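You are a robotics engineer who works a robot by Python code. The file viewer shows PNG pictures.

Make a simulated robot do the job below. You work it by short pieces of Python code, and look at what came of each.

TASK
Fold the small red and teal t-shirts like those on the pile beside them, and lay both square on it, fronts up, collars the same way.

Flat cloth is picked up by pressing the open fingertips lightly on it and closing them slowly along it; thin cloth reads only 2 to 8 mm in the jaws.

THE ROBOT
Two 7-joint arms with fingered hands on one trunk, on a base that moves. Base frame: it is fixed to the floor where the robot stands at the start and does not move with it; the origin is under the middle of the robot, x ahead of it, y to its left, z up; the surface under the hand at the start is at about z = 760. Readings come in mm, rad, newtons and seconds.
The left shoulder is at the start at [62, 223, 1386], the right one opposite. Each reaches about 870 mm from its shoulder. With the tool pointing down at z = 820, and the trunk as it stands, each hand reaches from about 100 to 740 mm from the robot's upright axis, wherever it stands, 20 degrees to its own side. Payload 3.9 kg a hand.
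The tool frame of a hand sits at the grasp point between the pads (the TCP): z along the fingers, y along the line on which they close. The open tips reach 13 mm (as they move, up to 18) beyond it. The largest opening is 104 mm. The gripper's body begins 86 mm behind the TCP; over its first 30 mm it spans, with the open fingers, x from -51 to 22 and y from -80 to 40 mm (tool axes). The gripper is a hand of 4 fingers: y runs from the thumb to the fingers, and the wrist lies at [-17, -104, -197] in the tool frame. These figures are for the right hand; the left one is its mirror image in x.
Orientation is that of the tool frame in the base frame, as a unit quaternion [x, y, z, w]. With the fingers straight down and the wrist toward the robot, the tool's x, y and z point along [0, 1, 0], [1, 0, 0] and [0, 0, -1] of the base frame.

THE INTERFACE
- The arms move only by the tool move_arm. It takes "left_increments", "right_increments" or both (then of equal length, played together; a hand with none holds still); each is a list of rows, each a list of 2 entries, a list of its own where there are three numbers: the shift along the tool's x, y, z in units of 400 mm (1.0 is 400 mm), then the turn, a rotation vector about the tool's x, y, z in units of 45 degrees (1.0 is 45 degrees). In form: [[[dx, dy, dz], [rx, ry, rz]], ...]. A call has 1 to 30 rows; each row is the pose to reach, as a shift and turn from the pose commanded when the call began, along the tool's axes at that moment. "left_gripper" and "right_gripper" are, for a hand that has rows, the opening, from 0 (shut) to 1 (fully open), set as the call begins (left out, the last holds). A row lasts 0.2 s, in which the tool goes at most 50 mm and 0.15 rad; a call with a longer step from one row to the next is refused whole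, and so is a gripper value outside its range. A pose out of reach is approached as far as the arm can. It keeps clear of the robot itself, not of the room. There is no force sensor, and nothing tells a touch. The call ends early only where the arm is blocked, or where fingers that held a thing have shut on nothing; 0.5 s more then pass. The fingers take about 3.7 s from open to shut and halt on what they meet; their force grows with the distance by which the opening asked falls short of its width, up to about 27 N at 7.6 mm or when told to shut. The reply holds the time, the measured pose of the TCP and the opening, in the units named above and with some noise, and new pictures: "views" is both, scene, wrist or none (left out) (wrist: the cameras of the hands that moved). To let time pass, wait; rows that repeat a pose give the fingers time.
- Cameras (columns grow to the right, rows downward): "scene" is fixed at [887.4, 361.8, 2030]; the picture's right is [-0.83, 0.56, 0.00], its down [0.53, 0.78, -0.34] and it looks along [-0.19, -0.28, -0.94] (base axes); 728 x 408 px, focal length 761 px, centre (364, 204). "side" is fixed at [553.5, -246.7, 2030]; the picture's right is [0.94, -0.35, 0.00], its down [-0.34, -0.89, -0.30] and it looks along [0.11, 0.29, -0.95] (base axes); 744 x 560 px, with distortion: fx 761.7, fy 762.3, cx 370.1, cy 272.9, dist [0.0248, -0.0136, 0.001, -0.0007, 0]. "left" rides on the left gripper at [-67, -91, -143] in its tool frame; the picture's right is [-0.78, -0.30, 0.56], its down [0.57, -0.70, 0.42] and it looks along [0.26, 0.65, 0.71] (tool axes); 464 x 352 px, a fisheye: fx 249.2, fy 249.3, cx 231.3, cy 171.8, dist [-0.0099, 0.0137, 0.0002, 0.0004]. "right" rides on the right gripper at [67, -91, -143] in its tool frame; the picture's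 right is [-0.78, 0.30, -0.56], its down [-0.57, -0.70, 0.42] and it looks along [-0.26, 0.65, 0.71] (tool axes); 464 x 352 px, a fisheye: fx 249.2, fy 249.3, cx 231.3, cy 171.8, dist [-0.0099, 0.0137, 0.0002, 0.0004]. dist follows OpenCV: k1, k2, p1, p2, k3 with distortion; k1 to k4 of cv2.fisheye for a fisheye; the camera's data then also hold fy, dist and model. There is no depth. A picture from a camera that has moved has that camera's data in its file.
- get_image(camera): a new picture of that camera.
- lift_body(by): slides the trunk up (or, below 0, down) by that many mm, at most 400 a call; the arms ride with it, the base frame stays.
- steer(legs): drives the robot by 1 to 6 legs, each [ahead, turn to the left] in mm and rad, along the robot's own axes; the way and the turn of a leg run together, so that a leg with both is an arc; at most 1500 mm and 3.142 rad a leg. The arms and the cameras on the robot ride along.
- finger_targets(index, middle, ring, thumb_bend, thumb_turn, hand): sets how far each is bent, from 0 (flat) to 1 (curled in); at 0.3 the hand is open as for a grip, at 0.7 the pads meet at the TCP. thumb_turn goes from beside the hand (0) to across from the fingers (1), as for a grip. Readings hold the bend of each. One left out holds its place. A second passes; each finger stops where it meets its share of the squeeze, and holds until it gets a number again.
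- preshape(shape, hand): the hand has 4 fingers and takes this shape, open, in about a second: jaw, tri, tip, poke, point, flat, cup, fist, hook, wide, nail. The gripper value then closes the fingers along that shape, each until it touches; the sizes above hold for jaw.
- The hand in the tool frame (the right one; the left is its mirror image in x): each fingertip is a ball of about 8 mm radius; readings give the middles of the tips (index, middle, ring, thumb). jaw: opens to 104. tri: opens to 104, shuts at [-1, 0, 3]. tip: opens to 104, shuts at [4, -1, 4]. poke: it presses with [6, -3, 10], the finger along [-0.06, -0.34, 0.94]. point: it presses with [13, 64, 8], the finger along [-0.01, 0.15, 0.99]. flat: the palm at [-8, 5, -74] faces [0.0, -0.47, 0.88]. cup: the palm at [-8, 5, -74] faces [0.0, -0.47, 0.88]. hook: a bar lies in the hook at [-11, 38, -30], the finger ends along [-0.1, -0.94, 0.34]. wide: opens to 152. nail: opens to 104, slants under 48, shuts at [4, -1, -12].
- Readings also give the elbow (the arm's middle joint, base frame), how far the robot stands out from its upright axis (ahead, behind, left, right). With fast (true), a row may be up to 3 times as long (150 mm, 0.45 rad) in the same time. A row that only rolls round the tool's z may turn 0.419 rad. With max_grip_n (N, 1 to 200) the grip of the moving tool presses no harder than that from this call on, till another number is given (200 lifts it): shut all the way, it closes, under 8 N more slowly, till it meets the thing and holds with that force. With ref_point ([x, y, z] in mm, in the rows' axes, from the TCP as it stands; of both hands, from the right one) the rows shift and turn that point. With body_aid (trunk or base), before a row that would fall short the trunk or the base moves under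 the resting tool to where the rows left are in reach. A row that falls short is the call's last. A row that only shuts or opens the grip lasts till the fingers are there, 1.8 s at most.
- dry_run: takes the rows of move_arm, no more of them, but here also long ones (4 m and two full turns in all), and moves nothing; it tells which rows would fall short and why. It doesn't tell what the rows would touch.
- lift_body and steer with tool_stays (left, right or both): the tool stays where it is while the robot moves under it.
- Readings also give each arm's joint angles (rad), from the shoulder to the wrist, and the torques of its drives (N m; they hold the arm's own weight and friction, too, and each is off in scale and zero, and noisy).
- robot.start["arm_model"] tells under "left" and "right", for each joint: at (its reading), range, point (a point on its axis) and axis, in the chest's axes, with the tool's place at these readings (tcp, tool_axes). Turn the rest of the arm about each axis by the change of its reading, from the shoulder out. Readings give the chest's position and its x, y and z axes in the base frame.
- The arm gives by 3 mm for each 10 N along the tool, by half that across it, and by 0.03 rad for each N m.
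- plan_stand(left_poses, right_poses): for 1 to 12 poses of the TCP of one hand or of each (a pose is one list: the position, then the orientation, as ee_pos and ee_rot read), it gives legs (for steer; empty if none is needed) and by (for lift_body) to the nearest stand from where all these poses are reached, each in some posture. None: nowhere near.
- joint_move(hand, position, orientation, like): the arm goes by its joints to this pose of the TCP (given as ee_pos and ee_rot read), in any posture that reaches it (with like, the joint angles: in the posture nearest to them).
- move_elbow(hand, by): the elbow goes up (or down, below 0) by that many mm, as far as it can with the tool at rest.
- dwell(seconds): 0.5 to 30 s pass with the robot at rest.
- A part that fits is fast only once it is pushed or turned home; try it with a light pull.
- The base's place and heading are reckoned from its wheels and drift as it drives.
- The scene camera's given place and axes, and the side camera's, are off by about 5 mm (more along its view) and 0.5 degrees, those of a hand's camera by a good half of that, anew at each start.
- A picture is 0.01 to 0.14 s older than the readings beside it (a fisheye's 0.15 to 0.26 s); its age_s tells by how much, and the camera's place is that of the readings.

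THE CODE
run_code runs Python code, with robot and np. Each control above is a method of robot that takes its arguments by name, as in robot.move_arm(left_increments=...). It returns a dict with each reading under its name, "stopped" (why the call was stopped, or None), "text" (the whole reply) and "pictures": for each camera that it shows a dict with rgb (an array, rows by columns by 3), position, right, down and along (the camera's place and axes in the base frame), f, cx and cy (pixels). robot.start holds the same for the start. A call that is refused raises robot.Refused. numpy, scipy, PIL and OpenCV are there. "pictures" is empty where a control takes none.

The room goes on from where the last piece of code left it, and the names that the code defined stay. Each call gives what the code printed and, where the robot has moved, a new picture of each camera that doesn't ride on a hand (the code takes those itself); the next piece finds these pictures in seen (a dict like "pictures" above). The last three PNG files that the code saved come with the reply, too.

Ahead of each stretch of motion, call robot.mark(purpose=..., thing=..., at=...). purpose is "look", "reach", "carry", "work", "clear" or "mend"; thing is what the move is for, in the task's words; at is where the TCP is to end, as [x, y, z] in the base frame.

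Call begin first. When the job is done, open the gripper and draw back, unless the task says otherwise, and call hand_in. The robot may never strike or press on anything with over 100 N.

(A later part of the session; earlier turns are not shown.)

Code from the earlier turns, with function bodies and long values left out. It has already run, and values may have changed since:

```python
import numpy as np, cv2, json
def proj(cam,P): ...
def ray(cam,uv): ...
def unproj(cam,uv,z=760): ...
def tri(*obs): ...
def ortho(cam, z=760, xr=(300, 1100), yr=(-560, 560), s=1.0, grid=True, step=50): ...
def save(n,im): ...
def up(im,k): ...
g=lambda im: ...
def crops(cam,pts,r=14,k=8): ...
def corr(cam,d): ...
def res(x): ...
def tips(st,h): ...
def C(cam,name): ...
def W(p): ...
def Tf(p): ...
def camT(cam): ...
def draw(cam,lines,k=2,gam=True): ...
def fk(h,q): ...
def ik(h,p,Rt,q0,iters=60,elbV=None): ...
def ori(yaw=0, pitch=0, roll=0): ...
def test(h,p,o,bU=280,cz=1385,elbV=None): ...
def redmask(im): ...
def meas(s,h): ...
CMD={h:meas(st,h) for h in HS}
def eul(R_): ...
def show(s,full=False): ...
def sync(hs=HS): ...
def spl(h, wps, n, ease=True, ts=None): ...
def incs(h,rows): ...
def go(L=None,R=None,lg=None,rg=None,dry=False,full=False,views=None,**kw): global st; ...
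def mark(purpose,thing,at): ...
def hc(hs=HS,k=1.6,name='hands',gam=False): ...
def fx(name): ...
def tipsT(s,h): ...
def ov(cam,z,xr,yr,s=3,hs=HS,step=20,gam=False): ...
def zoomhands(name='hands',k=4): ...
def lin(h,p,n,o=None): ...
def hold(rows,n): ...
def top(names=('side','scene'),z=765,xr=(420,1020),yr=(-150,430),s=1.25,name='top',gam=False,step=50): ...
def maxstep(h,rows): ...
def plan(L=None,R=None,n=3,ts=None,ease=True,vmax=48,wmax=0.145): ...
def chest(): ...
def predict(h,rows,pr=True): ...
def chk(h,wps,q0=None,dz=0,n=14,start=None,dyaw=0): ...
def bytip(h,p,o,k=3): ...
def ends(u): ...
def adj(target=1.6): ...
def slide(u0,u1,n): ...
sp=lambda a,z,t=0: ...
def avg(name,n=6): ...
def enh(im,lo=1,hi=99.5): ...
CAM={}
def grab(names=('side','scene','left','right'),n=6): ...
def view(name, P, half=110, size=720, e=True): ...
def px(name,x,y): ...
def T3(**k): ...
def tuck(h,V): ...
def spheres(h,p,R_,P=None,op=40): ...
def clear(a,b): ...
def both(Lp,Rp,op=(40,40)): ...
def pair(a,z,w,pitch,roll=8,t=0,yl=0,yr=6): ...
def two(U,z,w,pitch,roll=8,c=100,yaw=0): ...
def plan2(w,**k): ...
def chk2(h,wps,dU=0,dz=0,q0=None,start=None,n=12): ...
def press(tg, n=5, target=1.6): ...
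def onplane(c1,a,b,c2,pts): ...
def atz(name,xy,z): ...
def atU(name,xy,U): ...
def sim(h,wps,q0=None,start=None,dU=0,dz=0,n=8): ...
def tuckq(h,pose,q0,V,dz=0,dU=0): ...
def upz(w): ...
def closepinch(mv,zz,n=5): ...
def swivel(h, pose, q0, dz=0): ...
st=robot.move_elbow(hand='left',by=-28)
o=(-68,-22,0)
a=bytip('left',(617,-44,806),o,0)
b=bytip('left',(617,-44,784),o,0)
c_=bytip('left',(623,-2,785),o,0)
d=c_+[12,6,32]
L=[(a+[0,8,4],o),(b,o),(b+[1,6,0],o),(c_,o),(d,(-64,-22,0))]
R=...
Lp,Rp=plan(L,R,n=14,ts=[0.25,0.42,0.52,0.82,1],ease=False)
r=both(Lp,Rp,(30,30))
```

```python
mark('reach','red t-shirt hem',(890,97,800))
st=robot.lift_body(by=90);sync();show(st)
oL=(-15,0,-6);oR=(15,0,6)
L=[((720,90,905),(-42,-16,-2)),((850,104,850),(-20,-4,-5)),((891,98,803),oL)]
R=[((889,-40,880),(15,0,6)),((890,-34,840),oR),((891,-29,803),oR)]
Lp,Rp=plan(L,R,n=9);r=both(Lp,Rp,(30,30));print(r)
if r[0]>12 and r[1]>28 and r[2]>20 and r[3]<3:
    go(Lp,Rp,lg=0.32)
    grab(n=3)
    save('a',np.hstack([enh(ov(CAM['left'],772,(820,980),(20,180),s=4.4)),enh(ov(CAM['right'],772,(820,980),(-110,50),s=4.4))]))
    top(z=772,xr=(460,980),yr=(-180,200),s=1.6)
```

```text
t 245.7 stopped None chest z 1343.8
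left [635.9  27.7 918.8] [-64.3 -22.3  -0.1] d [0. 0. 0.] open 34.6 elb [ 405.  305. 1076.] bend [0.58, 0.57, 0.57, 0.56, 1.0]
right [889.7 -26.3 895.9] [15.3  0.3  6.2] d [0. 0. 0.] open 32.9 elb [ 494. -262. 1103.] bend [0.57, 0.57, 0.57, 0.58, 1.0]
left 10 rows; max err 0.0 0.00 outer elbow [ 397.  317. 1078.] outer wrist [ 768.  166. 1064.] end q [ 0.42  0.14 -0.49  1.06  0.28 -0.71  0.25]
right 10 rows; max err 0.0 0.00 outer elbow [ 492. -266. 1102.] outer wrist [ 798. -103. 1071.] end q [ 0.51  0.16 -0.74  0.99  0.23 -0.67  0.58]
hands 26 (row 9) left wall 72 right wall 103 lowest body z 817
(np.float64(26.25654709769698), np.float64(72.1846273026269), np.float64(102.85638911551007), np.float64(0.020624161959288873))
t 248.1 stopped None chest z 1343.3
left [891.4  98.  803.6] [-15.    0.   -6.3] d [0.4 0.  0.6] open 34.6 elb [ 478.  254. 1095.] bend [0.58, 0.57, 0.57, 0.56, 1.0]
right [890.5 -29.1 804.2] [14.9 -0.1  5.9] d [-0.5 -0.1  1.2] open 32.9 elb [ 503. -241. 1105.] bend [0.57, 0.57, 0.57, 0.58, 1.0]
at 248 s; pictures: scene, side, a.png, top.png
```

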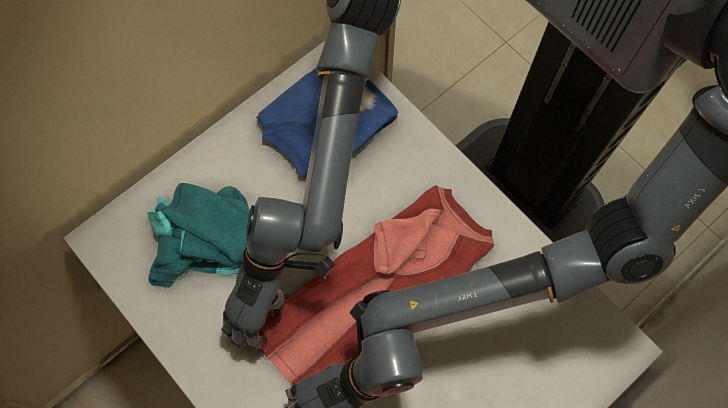

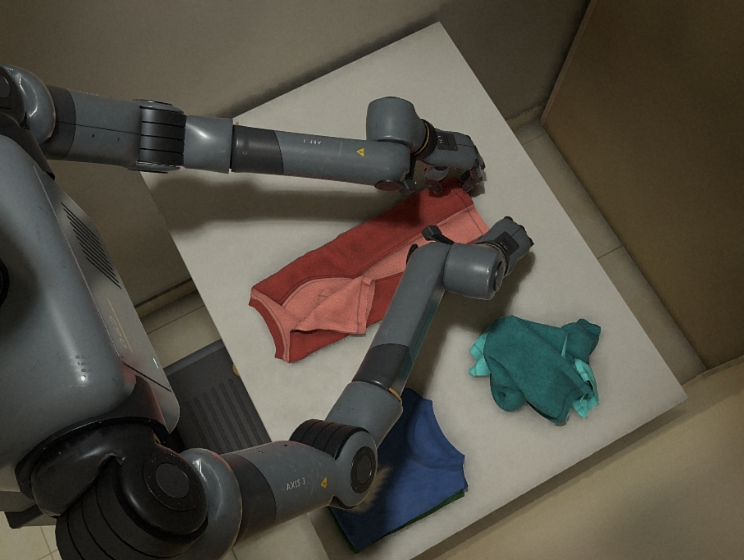

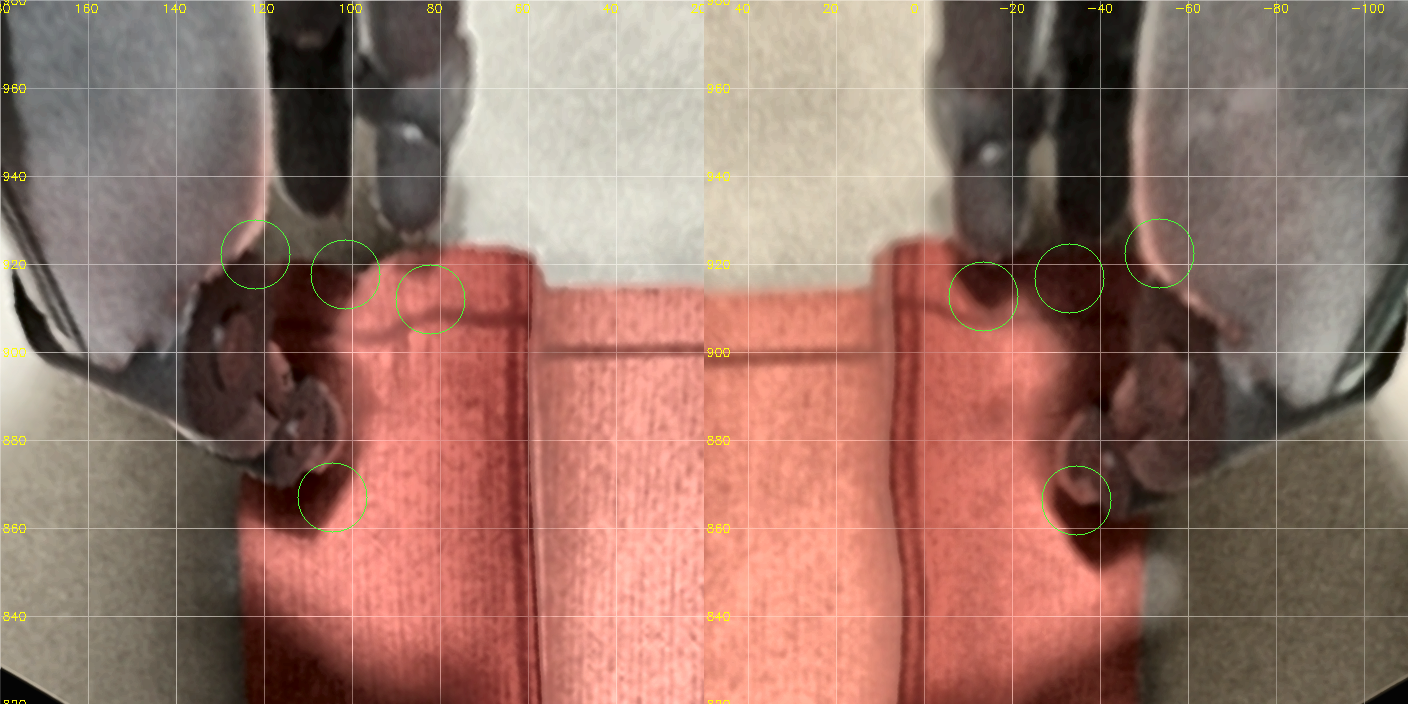

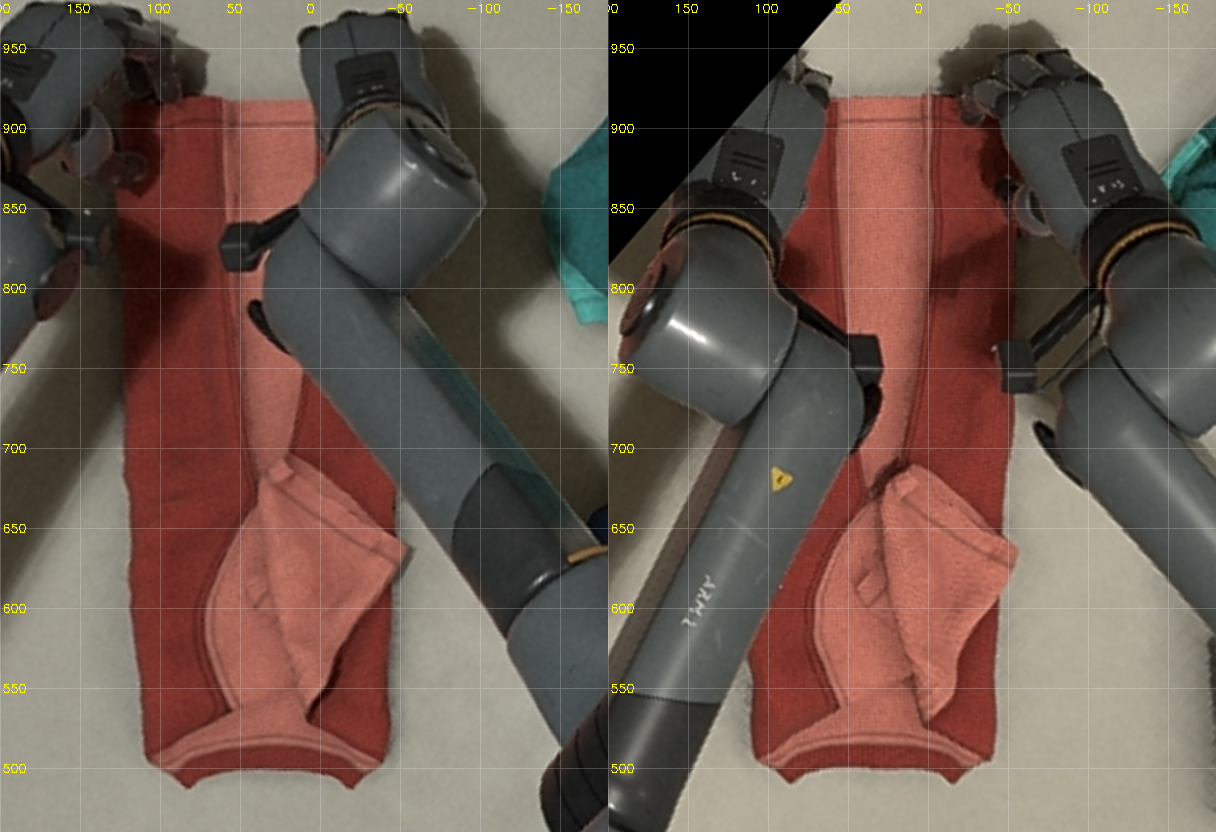

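```python
oL=(-15,1,-5);oR=(15,1,5)
zz=press({'left':((889,97,774.5),oL),'right':((889,-26,774.5),oR)},n=4);print(zz,tipsT(st,'left').round(),tipsT(st,'right').round())
grab(('left','right'),n=2)
save('a',np.hstack([view('left',CMD['left'][0],70),view('right',CMD['right'][0],70)]))
```

```text
t 249.3 stopped None chest z 1343.7
left [888.5  96.6 775.9] [-15.   1.  -5.] d [-0.5 -0.4  1.4] open 34.6 elb [ 483.  251. 1098.] bend [0.58, 0.57, 0.57, 0.56, 1.0]
right [887.9 -26.3 776.9] [15.   1.1  5. ] d [-1.1 -0.3  2.4] open 33.1 elb [ 502. -224. 1105.] bend [0.57, 0.58, 0.57, 0.57, 1.0]
{'left': np.float64(774.3), 'right': np.float64(775.3)} [[909.  81. 773.]
 [915. 100. 772.]
 [919. 121. 773.]
 [864. 103. 772.]] [[909. -11. 774.]
 [914. -30. 772.]
 [920. -51. 774.]
 [864. -32. 773.]]
at 250 s; pictures: scene, side, a.png
```

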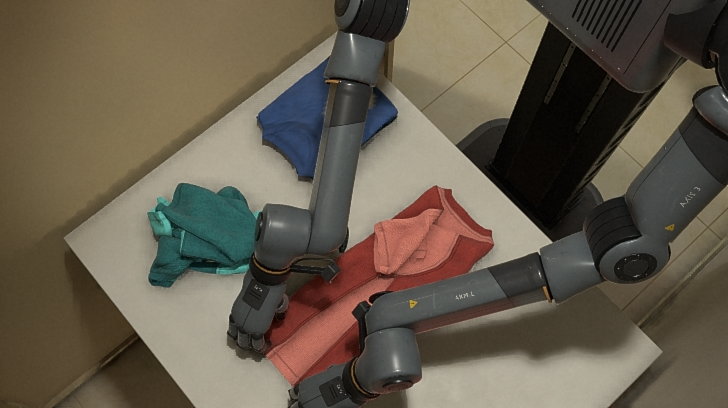

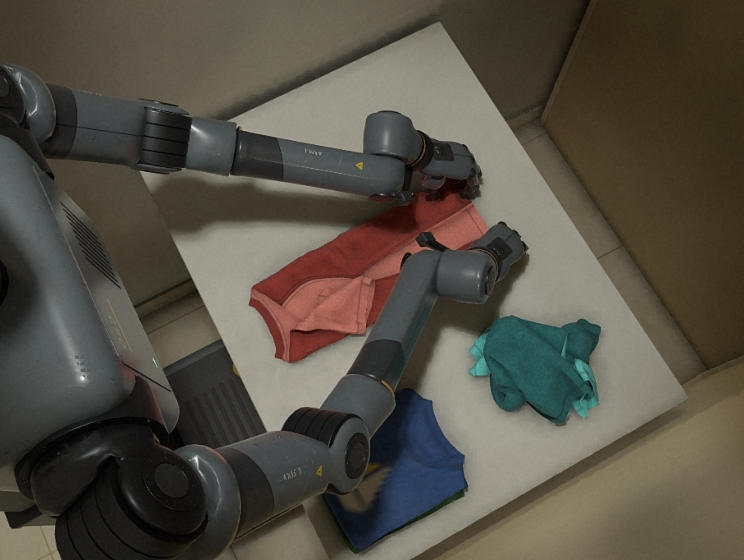

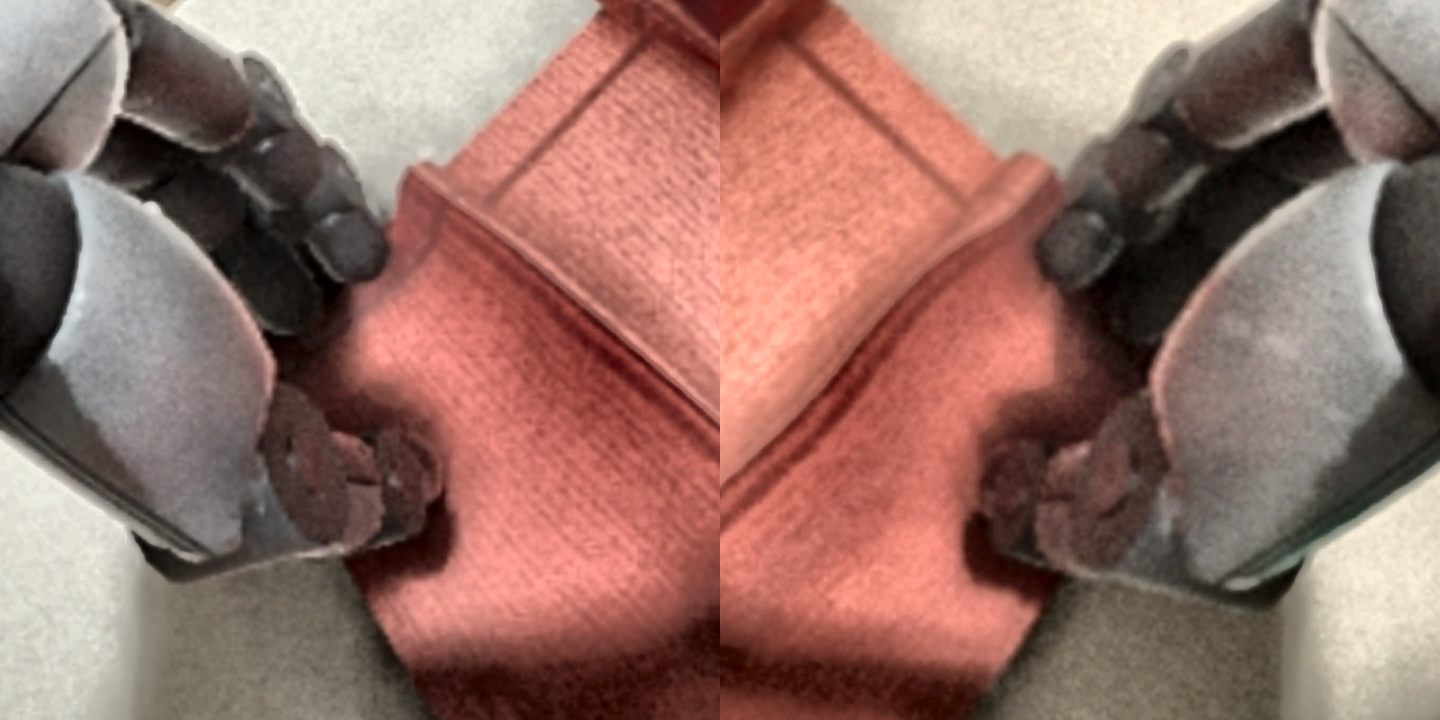

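```python
mark('work','red t-shirt: pinch the hem',(877,-29,775))
closepinch({'left':-12,'right':-12},zz)
grab(('left','right'),n=2)
save('a',np.hstack([view('left',CMD['left'][0],80),view('right',CMD['right'][0],80)]))
W_=[(862,815,2),(800,880,6),(700,912,14),(625,875,22),(578,822,28)]
L=[((U,99,z),(-12,p,-7)) for U,z,p in W_];R=[((U,-30,z),(12,p,7)) for U,z,p in W_]
Lp,Rp=plan(L,R,n=16);r=both(Lp,Rp,(0,0));print(r)
go(Lp,Rp,dry=True)
```

```text
t 252.9 stopped None chest z 1343.6
left [877.1  99.9 775.8] [-15.1   1.   -5.1] d [-0.3 -0.2  1.5] open 0.0 elb [ 471.  258. 1092.] bend [0.7, 0.71, 0.72, 0.7, 1.0]
   tips [[-7.2, 4.6, 5.2], [11.0, 4.7, 4.6], [29.2, 1.5, -0.3], [1.2, -7.9, 3.3]] tq [13.28, 0.98, 3.33, 6.18, -0.85, 0.46, -0.03] q [0.421, 0.218, -0.66, 1.025, 0.279, -0.592, 0.41]
right [877.3 -29.2 777.8] [15.1  1.1  5. ] d [-0.1 -0.1  2.5] open 0.0 elb [ 491. -233. 1098.] bend [0.7, 0.7, 0.72, 0.7, 1.0]
   tips [[7.2, 2.2, 3.7], [-11.0, 5.3, 4.6], [-28.2, -0.2, 1.5], [-4.1, -8.2, 2.5]] tq [8.92, 0.51, 4.13, 5.44, -0.63, 0.15, -0.09] q [0.49, 0.162, -0.806, 0.948, 0.152, -0.583, 0.681]
left 16 rows; max err 0.0 0.00 outer elbow [ 267.  319. 1075.] outer wrist [408. 177. 944.] end q [-0.84  0.05 -0.46  1.78 -0.66  0.15  0.51]
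right 16 rows; max err 0.0 0.00 outer elbow [ 196. -325. 1103.] outer wrist [ 408. -108.  943.] end q [-0.52  0.46 -0.77  1.68 -1.85 -0.4   2.15]
hands 25 (row 1) left wall 70 right wall 51 lowest body z 797
(np.float64(24.69980033512418), np.float64(70.24715020774369), np.float64(50.7761451615076), np.float64(0.020809638250896847))
every row is in reach
left fingertips at the last pose, as now bent (base frame): [[566.0, 163.0, 821.0], [568.0, 181.0, 820.0], [565.0, 200.0, 820.0], [555.0, 172.0, 816.0]]
right fingertips at the last pose, as now bent (base frame): [[577.0, 51.0, 822.0], [587.0, 36.0, 820.0], [588.0, 17.0, 820.0], [572.0, 38.0, 817.0]]
at 254 s; pictures: scene, side, a.png
```

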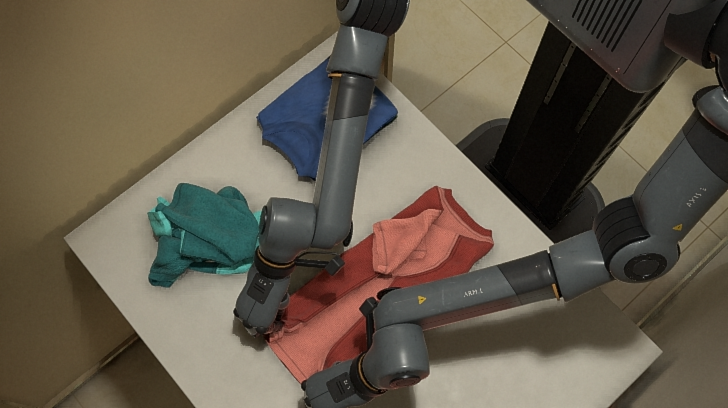

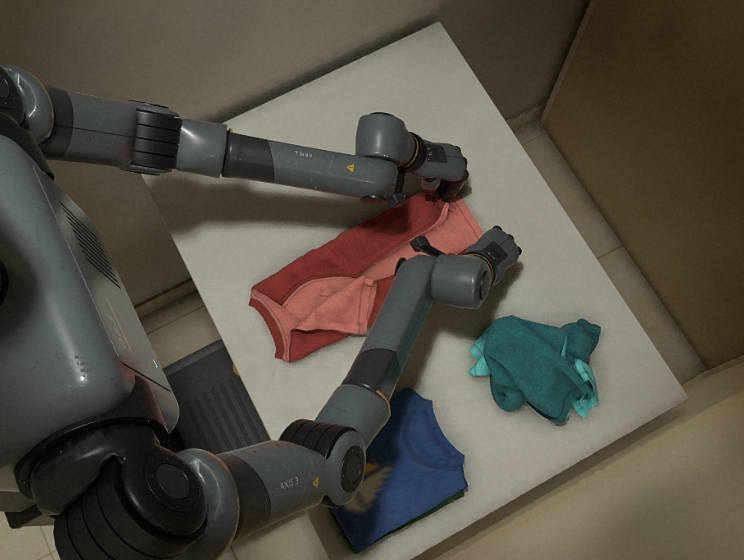

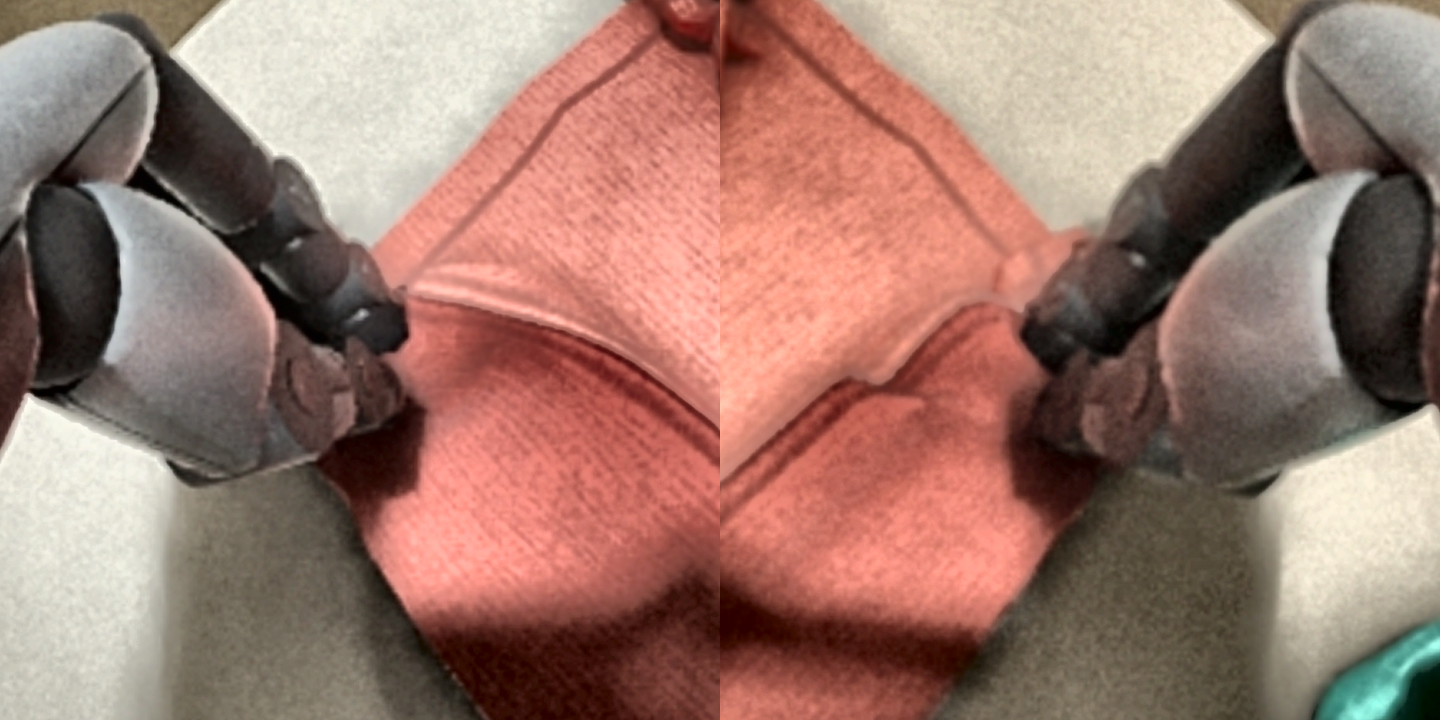

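```python
W_=[(866,805,2),(820,862,4)]
L=[((U,100,z),(-13,p,-6)) for U,z,p in W_];R=[((U,-30,z),(13,p,6)) for U,z,p in W_]
Lp,Rp=plan(L,R,n=6);r=both(Lp,Rp,(0,0));print(r)
mark('work','red t-shirt: fold the hem onto the shoulders',(578,-30,822))
go(Lp,Rp,full=True)
grab(n=2);P=(830,35,810)
save('a',np.hstack([view('side',P,150),view('scene',P,150)]))
hc()
```

```text
left 6 rows; max err 0.0 0.00 outer elbow [ 395.  302. 1073.] outer wrist [ 714.  163. 1048.] end q [ 0.16  0.34 -0.61  1.61  0.14 -0.85  0.51]
right 6 rows; max err 0.0 0.00 outer elbow [ 427. -287. 1076.] outer wrist [ 714.  -93. 1048.] end q [ 0.25  0.31 -0.76  1.54  0.01 -0.87  0.75]
hands 24 (row 1) left wall 87 right wall 82 lowest body z 797
(np.float64(24.41567720467718), np.float64(87.29903928409567), np.float64(82.05865632760538), np.float64(0.014641483150902928))
t 255.4 stopped None chest z 1343.2
left [820.1 100.2 863. ] [-12.8   3.8  -6.1] d [0.1 0.2 1. ] open 0.0 elb [ 394.  300. 1072.] bend [0.7, 0.71, 0.72, 0.7, 1.0]
   tips [[-7.2, 4.6, 5.2], [10.8, 4.7, 4.1], [29.2, 1.5, -0.3], [1.2, -7.9, 3.3]] tq [11.46, 0.88, 3.67, 7.8, -0.91, 0.69, -0.02] q [0.152, 0.333, -0.599, 1.614, 0.134, -0.857, 0.506]
right [819.3 -30.8 862.9] [12.9  3.7  5.8] d [-0.7 -0.8  0.9] open 0.0 elb [ 428. -289. 1076.] bend [0.7, 0.7, 0.72, 0.7, 1.0]
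   tips [[7.2, 2.2, 3.7], [-11.0, 5.3, 4.6], [-28.2, -0.2, 1.5], [-4.1, -8.2, 2.5]] tq [8.9, -1.37, 6.0, 7.79, -1.13, 0.91, -0.07] q [0.25, 0.319, -0.77, 1.553, 0.016, -0.88, 0.759]
at 256 s; pictures: scene, side, a.png, hands.png
```

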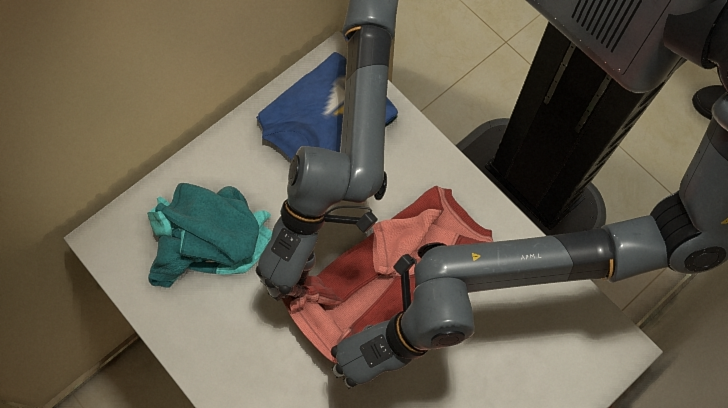

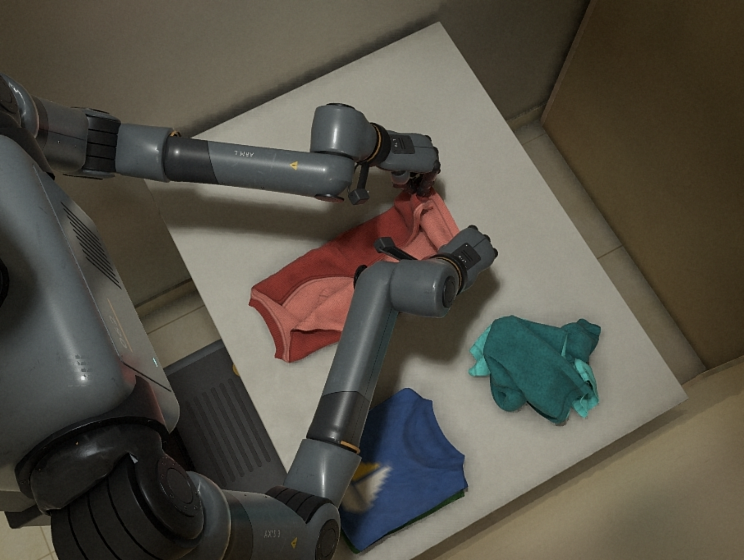

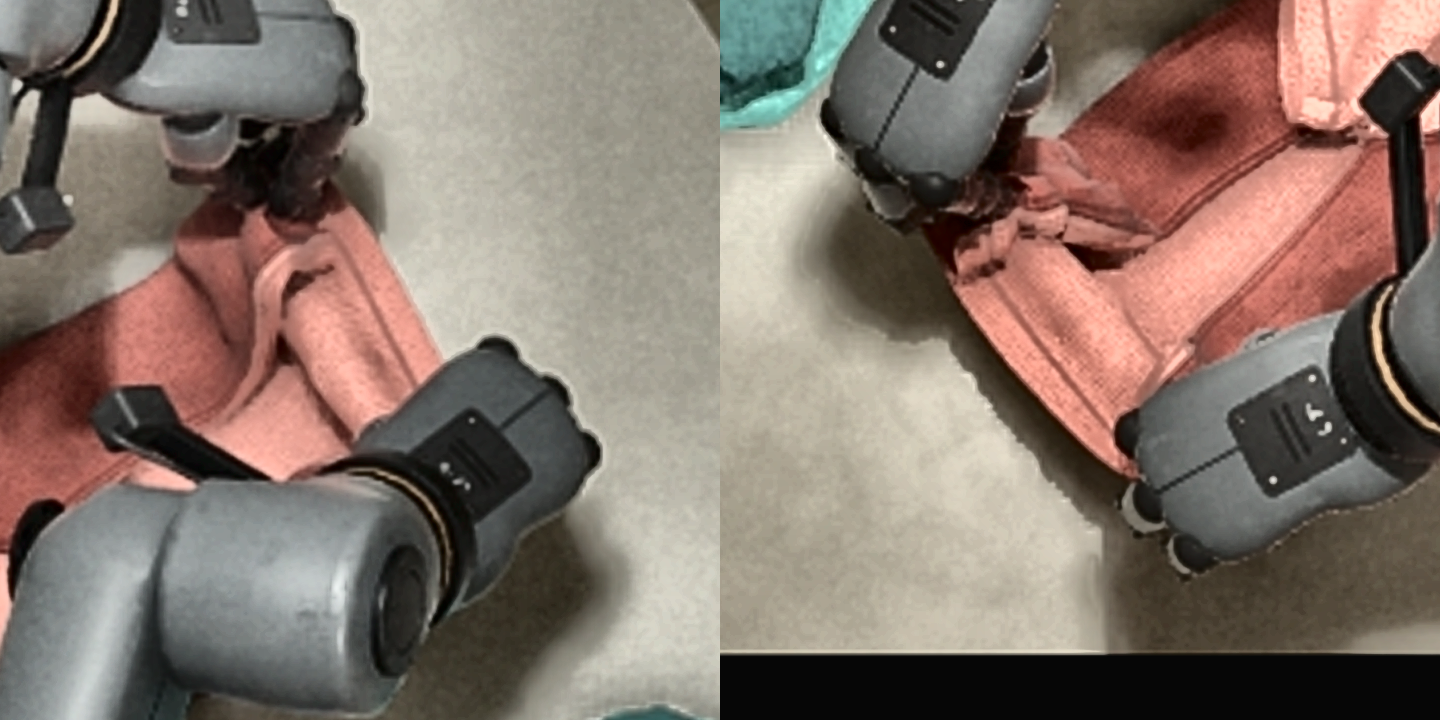

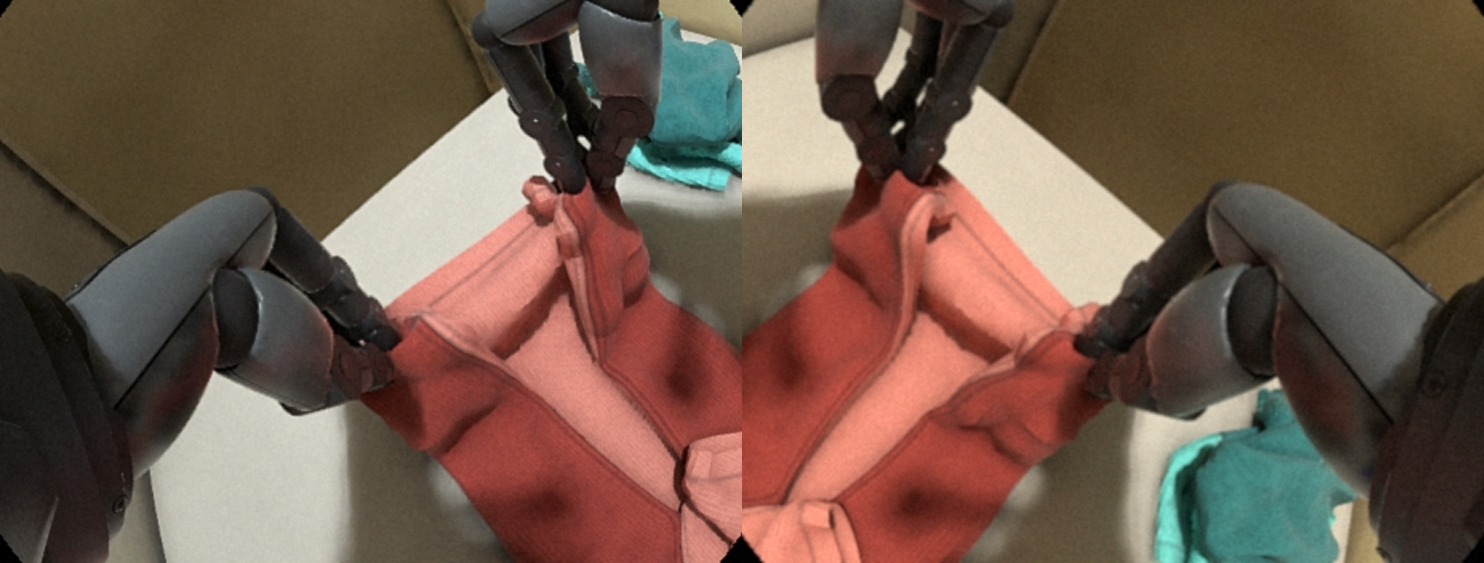

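```python
W_=[(770,900,6),(695,918,12),(625,880,18),(578,825,22)]
L=[((U,102,z),(-12,p,-7)) for U,z,p in W_];R=[((U,-33,z),(12,p,7)) for U,z,p in W_]
Lp,Rp=plan(L,R,n=12);r=both(Lp,Rp,(0,0));print(r)
if r[0]>12 and r[1]>28 and r[2]>20 and r[3]<3:
    go(Lp,Rp,full=True)
    grab(n=2);P=(610,35,790)
    save('a',np.hstack([view('side',P,170),view('scene',P,170)]))
    top(z=780,xr=(440,800),yr=(-140,200),s=2.1)
    hc()
```

```text
left 12 rows; max err 0.0 0.00 outer elbow [ 281.  322. 1074.] outer wrist [421. 177. 965.] end q [-0.8   0.17 -0.52  1.87 -0.61 -0.05  0.57]
right 12 rows; max err 0.0 0.00 outer elbow [ 294. -326. 1074.] outer wrist [ 421. -108.  965.] end q [-0.69  0.24 -0.6   1.74 -1.69 -0.16  1.76]
hands 28 (row 0) left wall 67 right wall 43 lowest body z 832
(np.float64(28.13078259342946), np.float64(66.72040034140093), np.float64(42.87354884411337), np.float64(0.02124577652067771))
t 258.4 stopped None chest z 1343.8
left [577.3 101.7 825.1] [-12.   21.8  -6.9] d [-0.7 -0.3  0.1] open 0.0 elb [ 122.  232. 1128.] bend [0.7, 0.71, 0.72, 0.7, 1.0]
   tips [[-6.7, 4.2, 4.3], [10.4, 3.2, 4.0], [29.2, 1.5, -0.3], [1.2, -7.9, 3.3]] tq [-1.89, -0.76, -0.71, 7.38, -0.63, 1.02, 0.01] q [-0.805, 0.171, -0.525, 1.868, -0.607, -0.058, 0.564]
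right [576.7 -33.3 826.5] [12.2 21.6  6.9] d [-1.3 -0.3  1.5] open 0.0 elb [ 153. -266. 1112.] bend [0.71, 0.7, 0.72, 0.7, 1.0]
   tips [[6.2, 0.9, 4.1], [-11.0, 5.3, 4.6], [-28.2, -0.2, 1.5], [-4.1, -8.2, 2.5]] tq [-0.76, -1.75, -1.39, 7.39, -0.15, 0.2, 0.04] q [-0.688, 0.255, -0.621, 1.745, -1.62, -0.188, 1.696]
at 258 s; pictures: scene, side, a.png, top.png, hands.png
```

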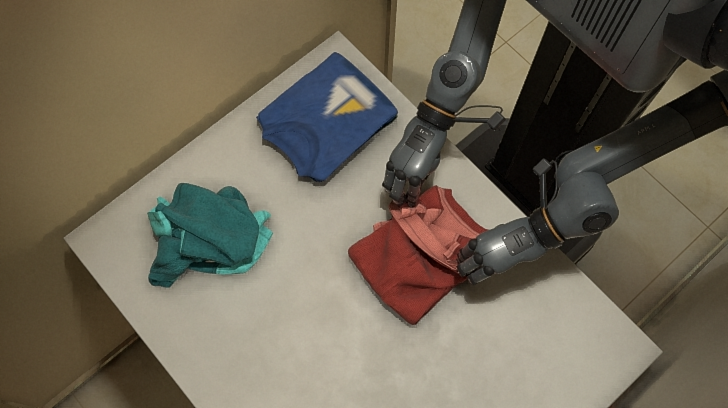

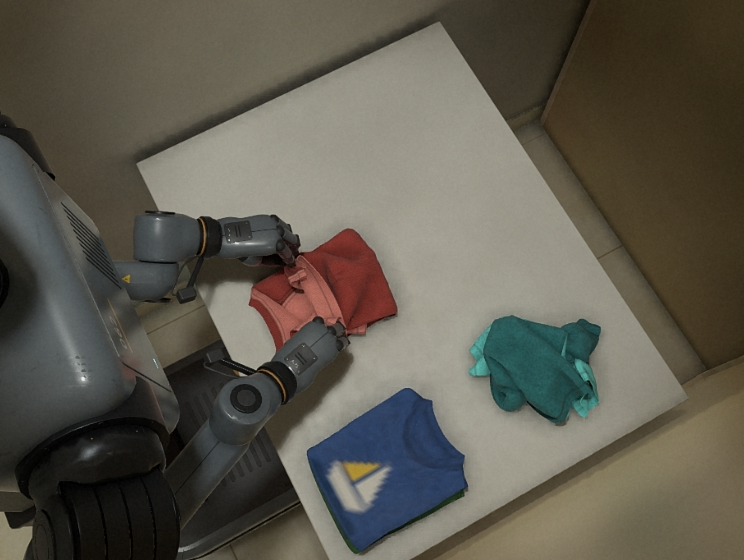

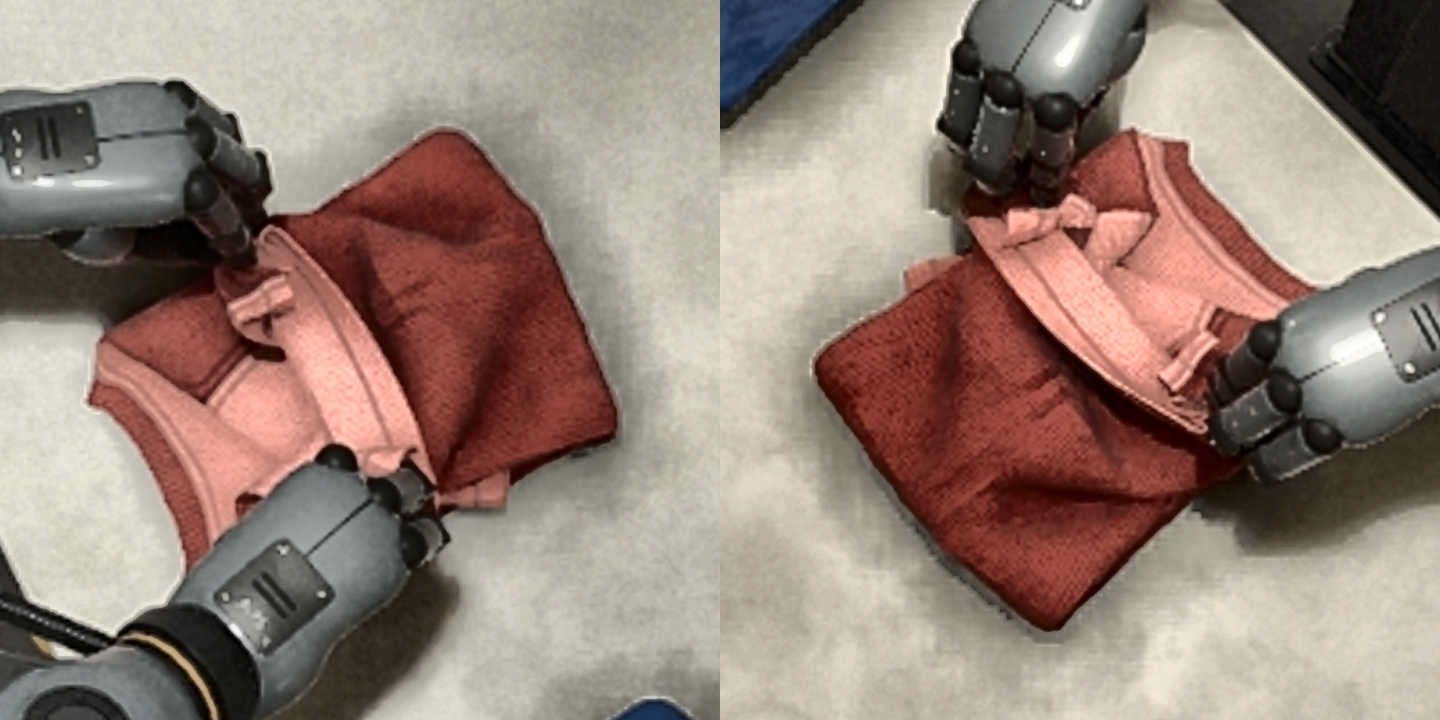

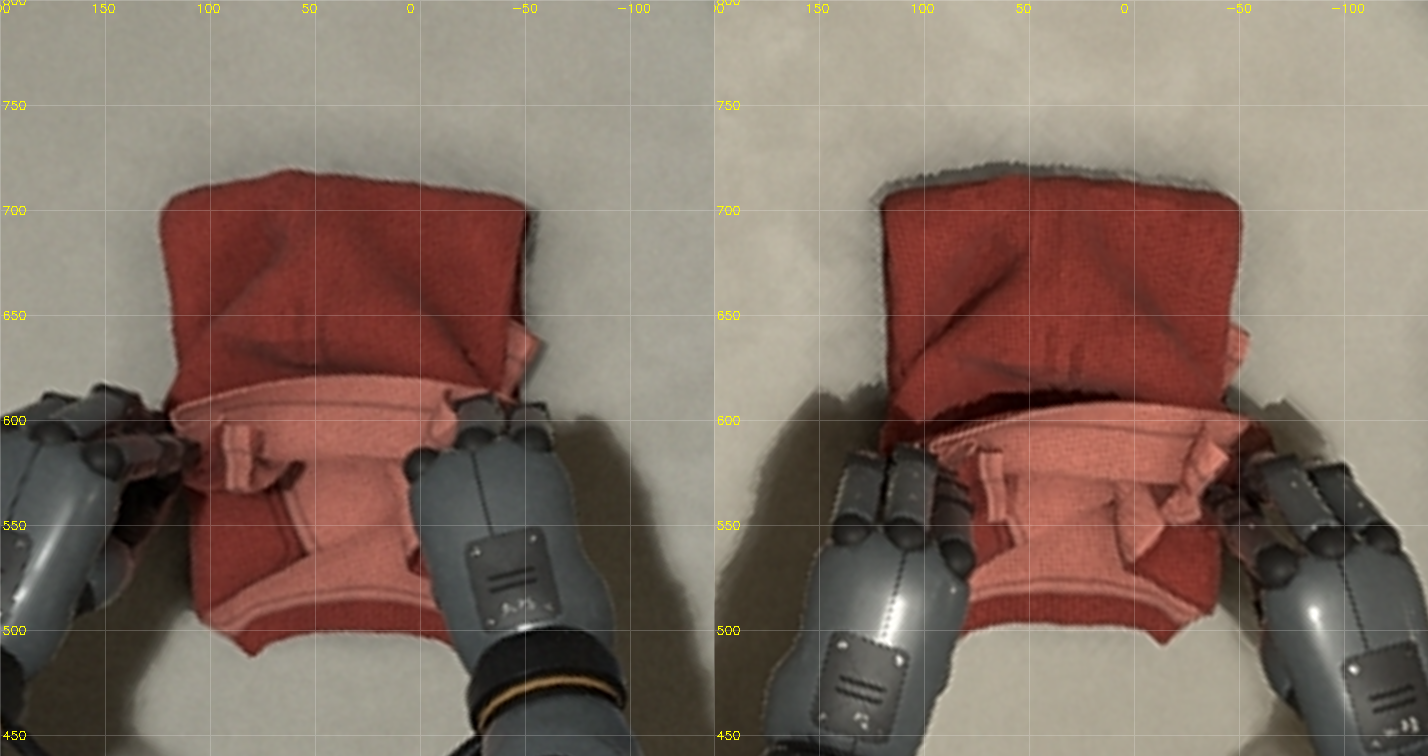

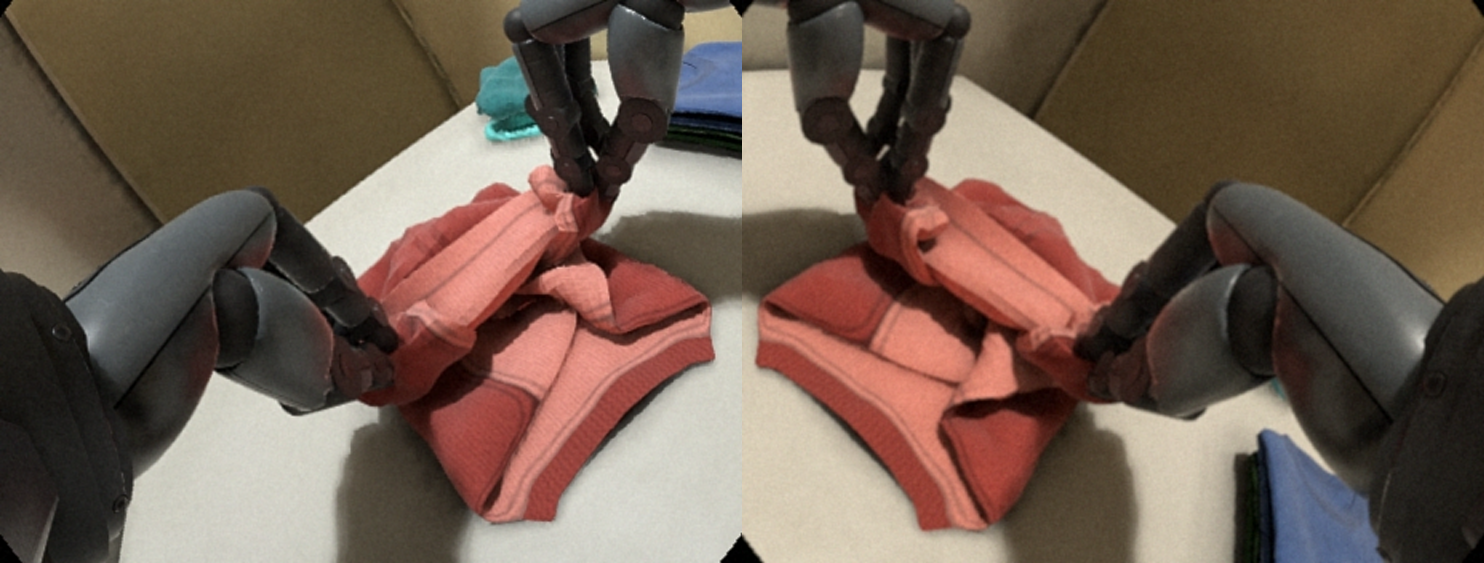

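```python
L=[((563,101,808),(-12,22,-7))];R=[((563,-32,808),(12,22,7))]
Lp,Rp=plan(L,R,n=3);go(Lp,Rp)
W_=[(558,808,20),(552,812,14),(560,850,6)]
L=[((U,101,z),(-12,p,-7)) for U,z,p in W_];R=[((U,-32,z),(12,p,7)) for U,z,p in W_]
Lp,Rp=plan(L,R,n=8,ts=[0.35,0.6,1],ease=False);r=both(Lp,Rp,(30,30));print(r)
mark('clear','red t-shirt hem',(560,-32,850))
go(Lp,Rp,lg=0.3,rg=0.3,full=True)
grab(n=2);P=(610,35,790)
save('a',np.hstack([view('side',P,170),view('scene',P,170)]))
hc()
```

```text
t 259.5 stopped None chest z 1343.3
left [562.5 100.7 808.3] [-12.1  21.9  -7. ] d [-0.5 -0.3  0.3] open 0.0 elb [ 117.  217. 1132.] bend [0.7, 0.71, 0.72, 0.7, 1.0]
right [562.7 -32.2 809.1] [12.2 21.7  6.8] d [-0.3 -0.2  1.1] open 0.0 elb [ 167. -294. 1109.] bend [0.71, 0.7, 0.72, 0.7, 1.0]
left 8 rows; max err 0.0 0.00 outer elbow [ 146.  308. 1125.] outer wrist [405. 176. 949.] end q [-0.68  0.43 -0.7   2.12 -0.4  -0.6   0.62]
right 8 rows; max err 0.0 0.00 outer elbow [ 183. -306. 1104.] outer wrist [ 405. -107.  949.] end q [-0.56  0.4  -0.88  2.02 -0.64 -0.72  0.91]
hands 33 (row 7) left wall 81 right wall 84 lowest body z 810
(np.float64(33.15494714180093), np.float64(81.44709866476705), np.float64(83.9491684803518), np.float64(0.011622962928891695))
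t 261.7 stopped None chest z 1343.4
left [560.3 100.3 850.5] [-12.    6.2  -7. ] d [ 0.3 -0.7  0.5] open 32.7 elb [ 143.  302. 1125.] bend [0.58, 0.58, 0.58, 0.57, 1.0]
   tips [[-9.6, 23.6, 3.7], [10.7, 22.8, 4.8], [32.6, 24.8, 1.2], [0.1, -23.3, 2.9]] tq [-2.14, -0.08, 0.02, 7.91, -1.04, 0.86, 0.0] q [-0.693, 0.412, -0.688, 2.119, -0.398, -0.599, 0.6]
right [558.9 -32.5 850.6] [11.9  5.9  6.8] d [-1.1 -0.5  0.6] open 30.6 elb [ 180. -303. 1104.] bend [0.58, 0.57, 0.58, 0.59, 1.0]
   tips [[8.6, 23.5, 3.6], [-11.1, 24.5, 4.0], [-31.0, 23.1, 0.0], [0.1, -25.1, 3.3]] tq [0.29, -2.13, -1.42, 8.74, -1.26, 0.8, -0.04] q [-0.567, 0.393, -0.878, 2.026, -0.648, -0.717, 0.895]
at 262 s; pictures: scene, side, a.png, hands.png
```

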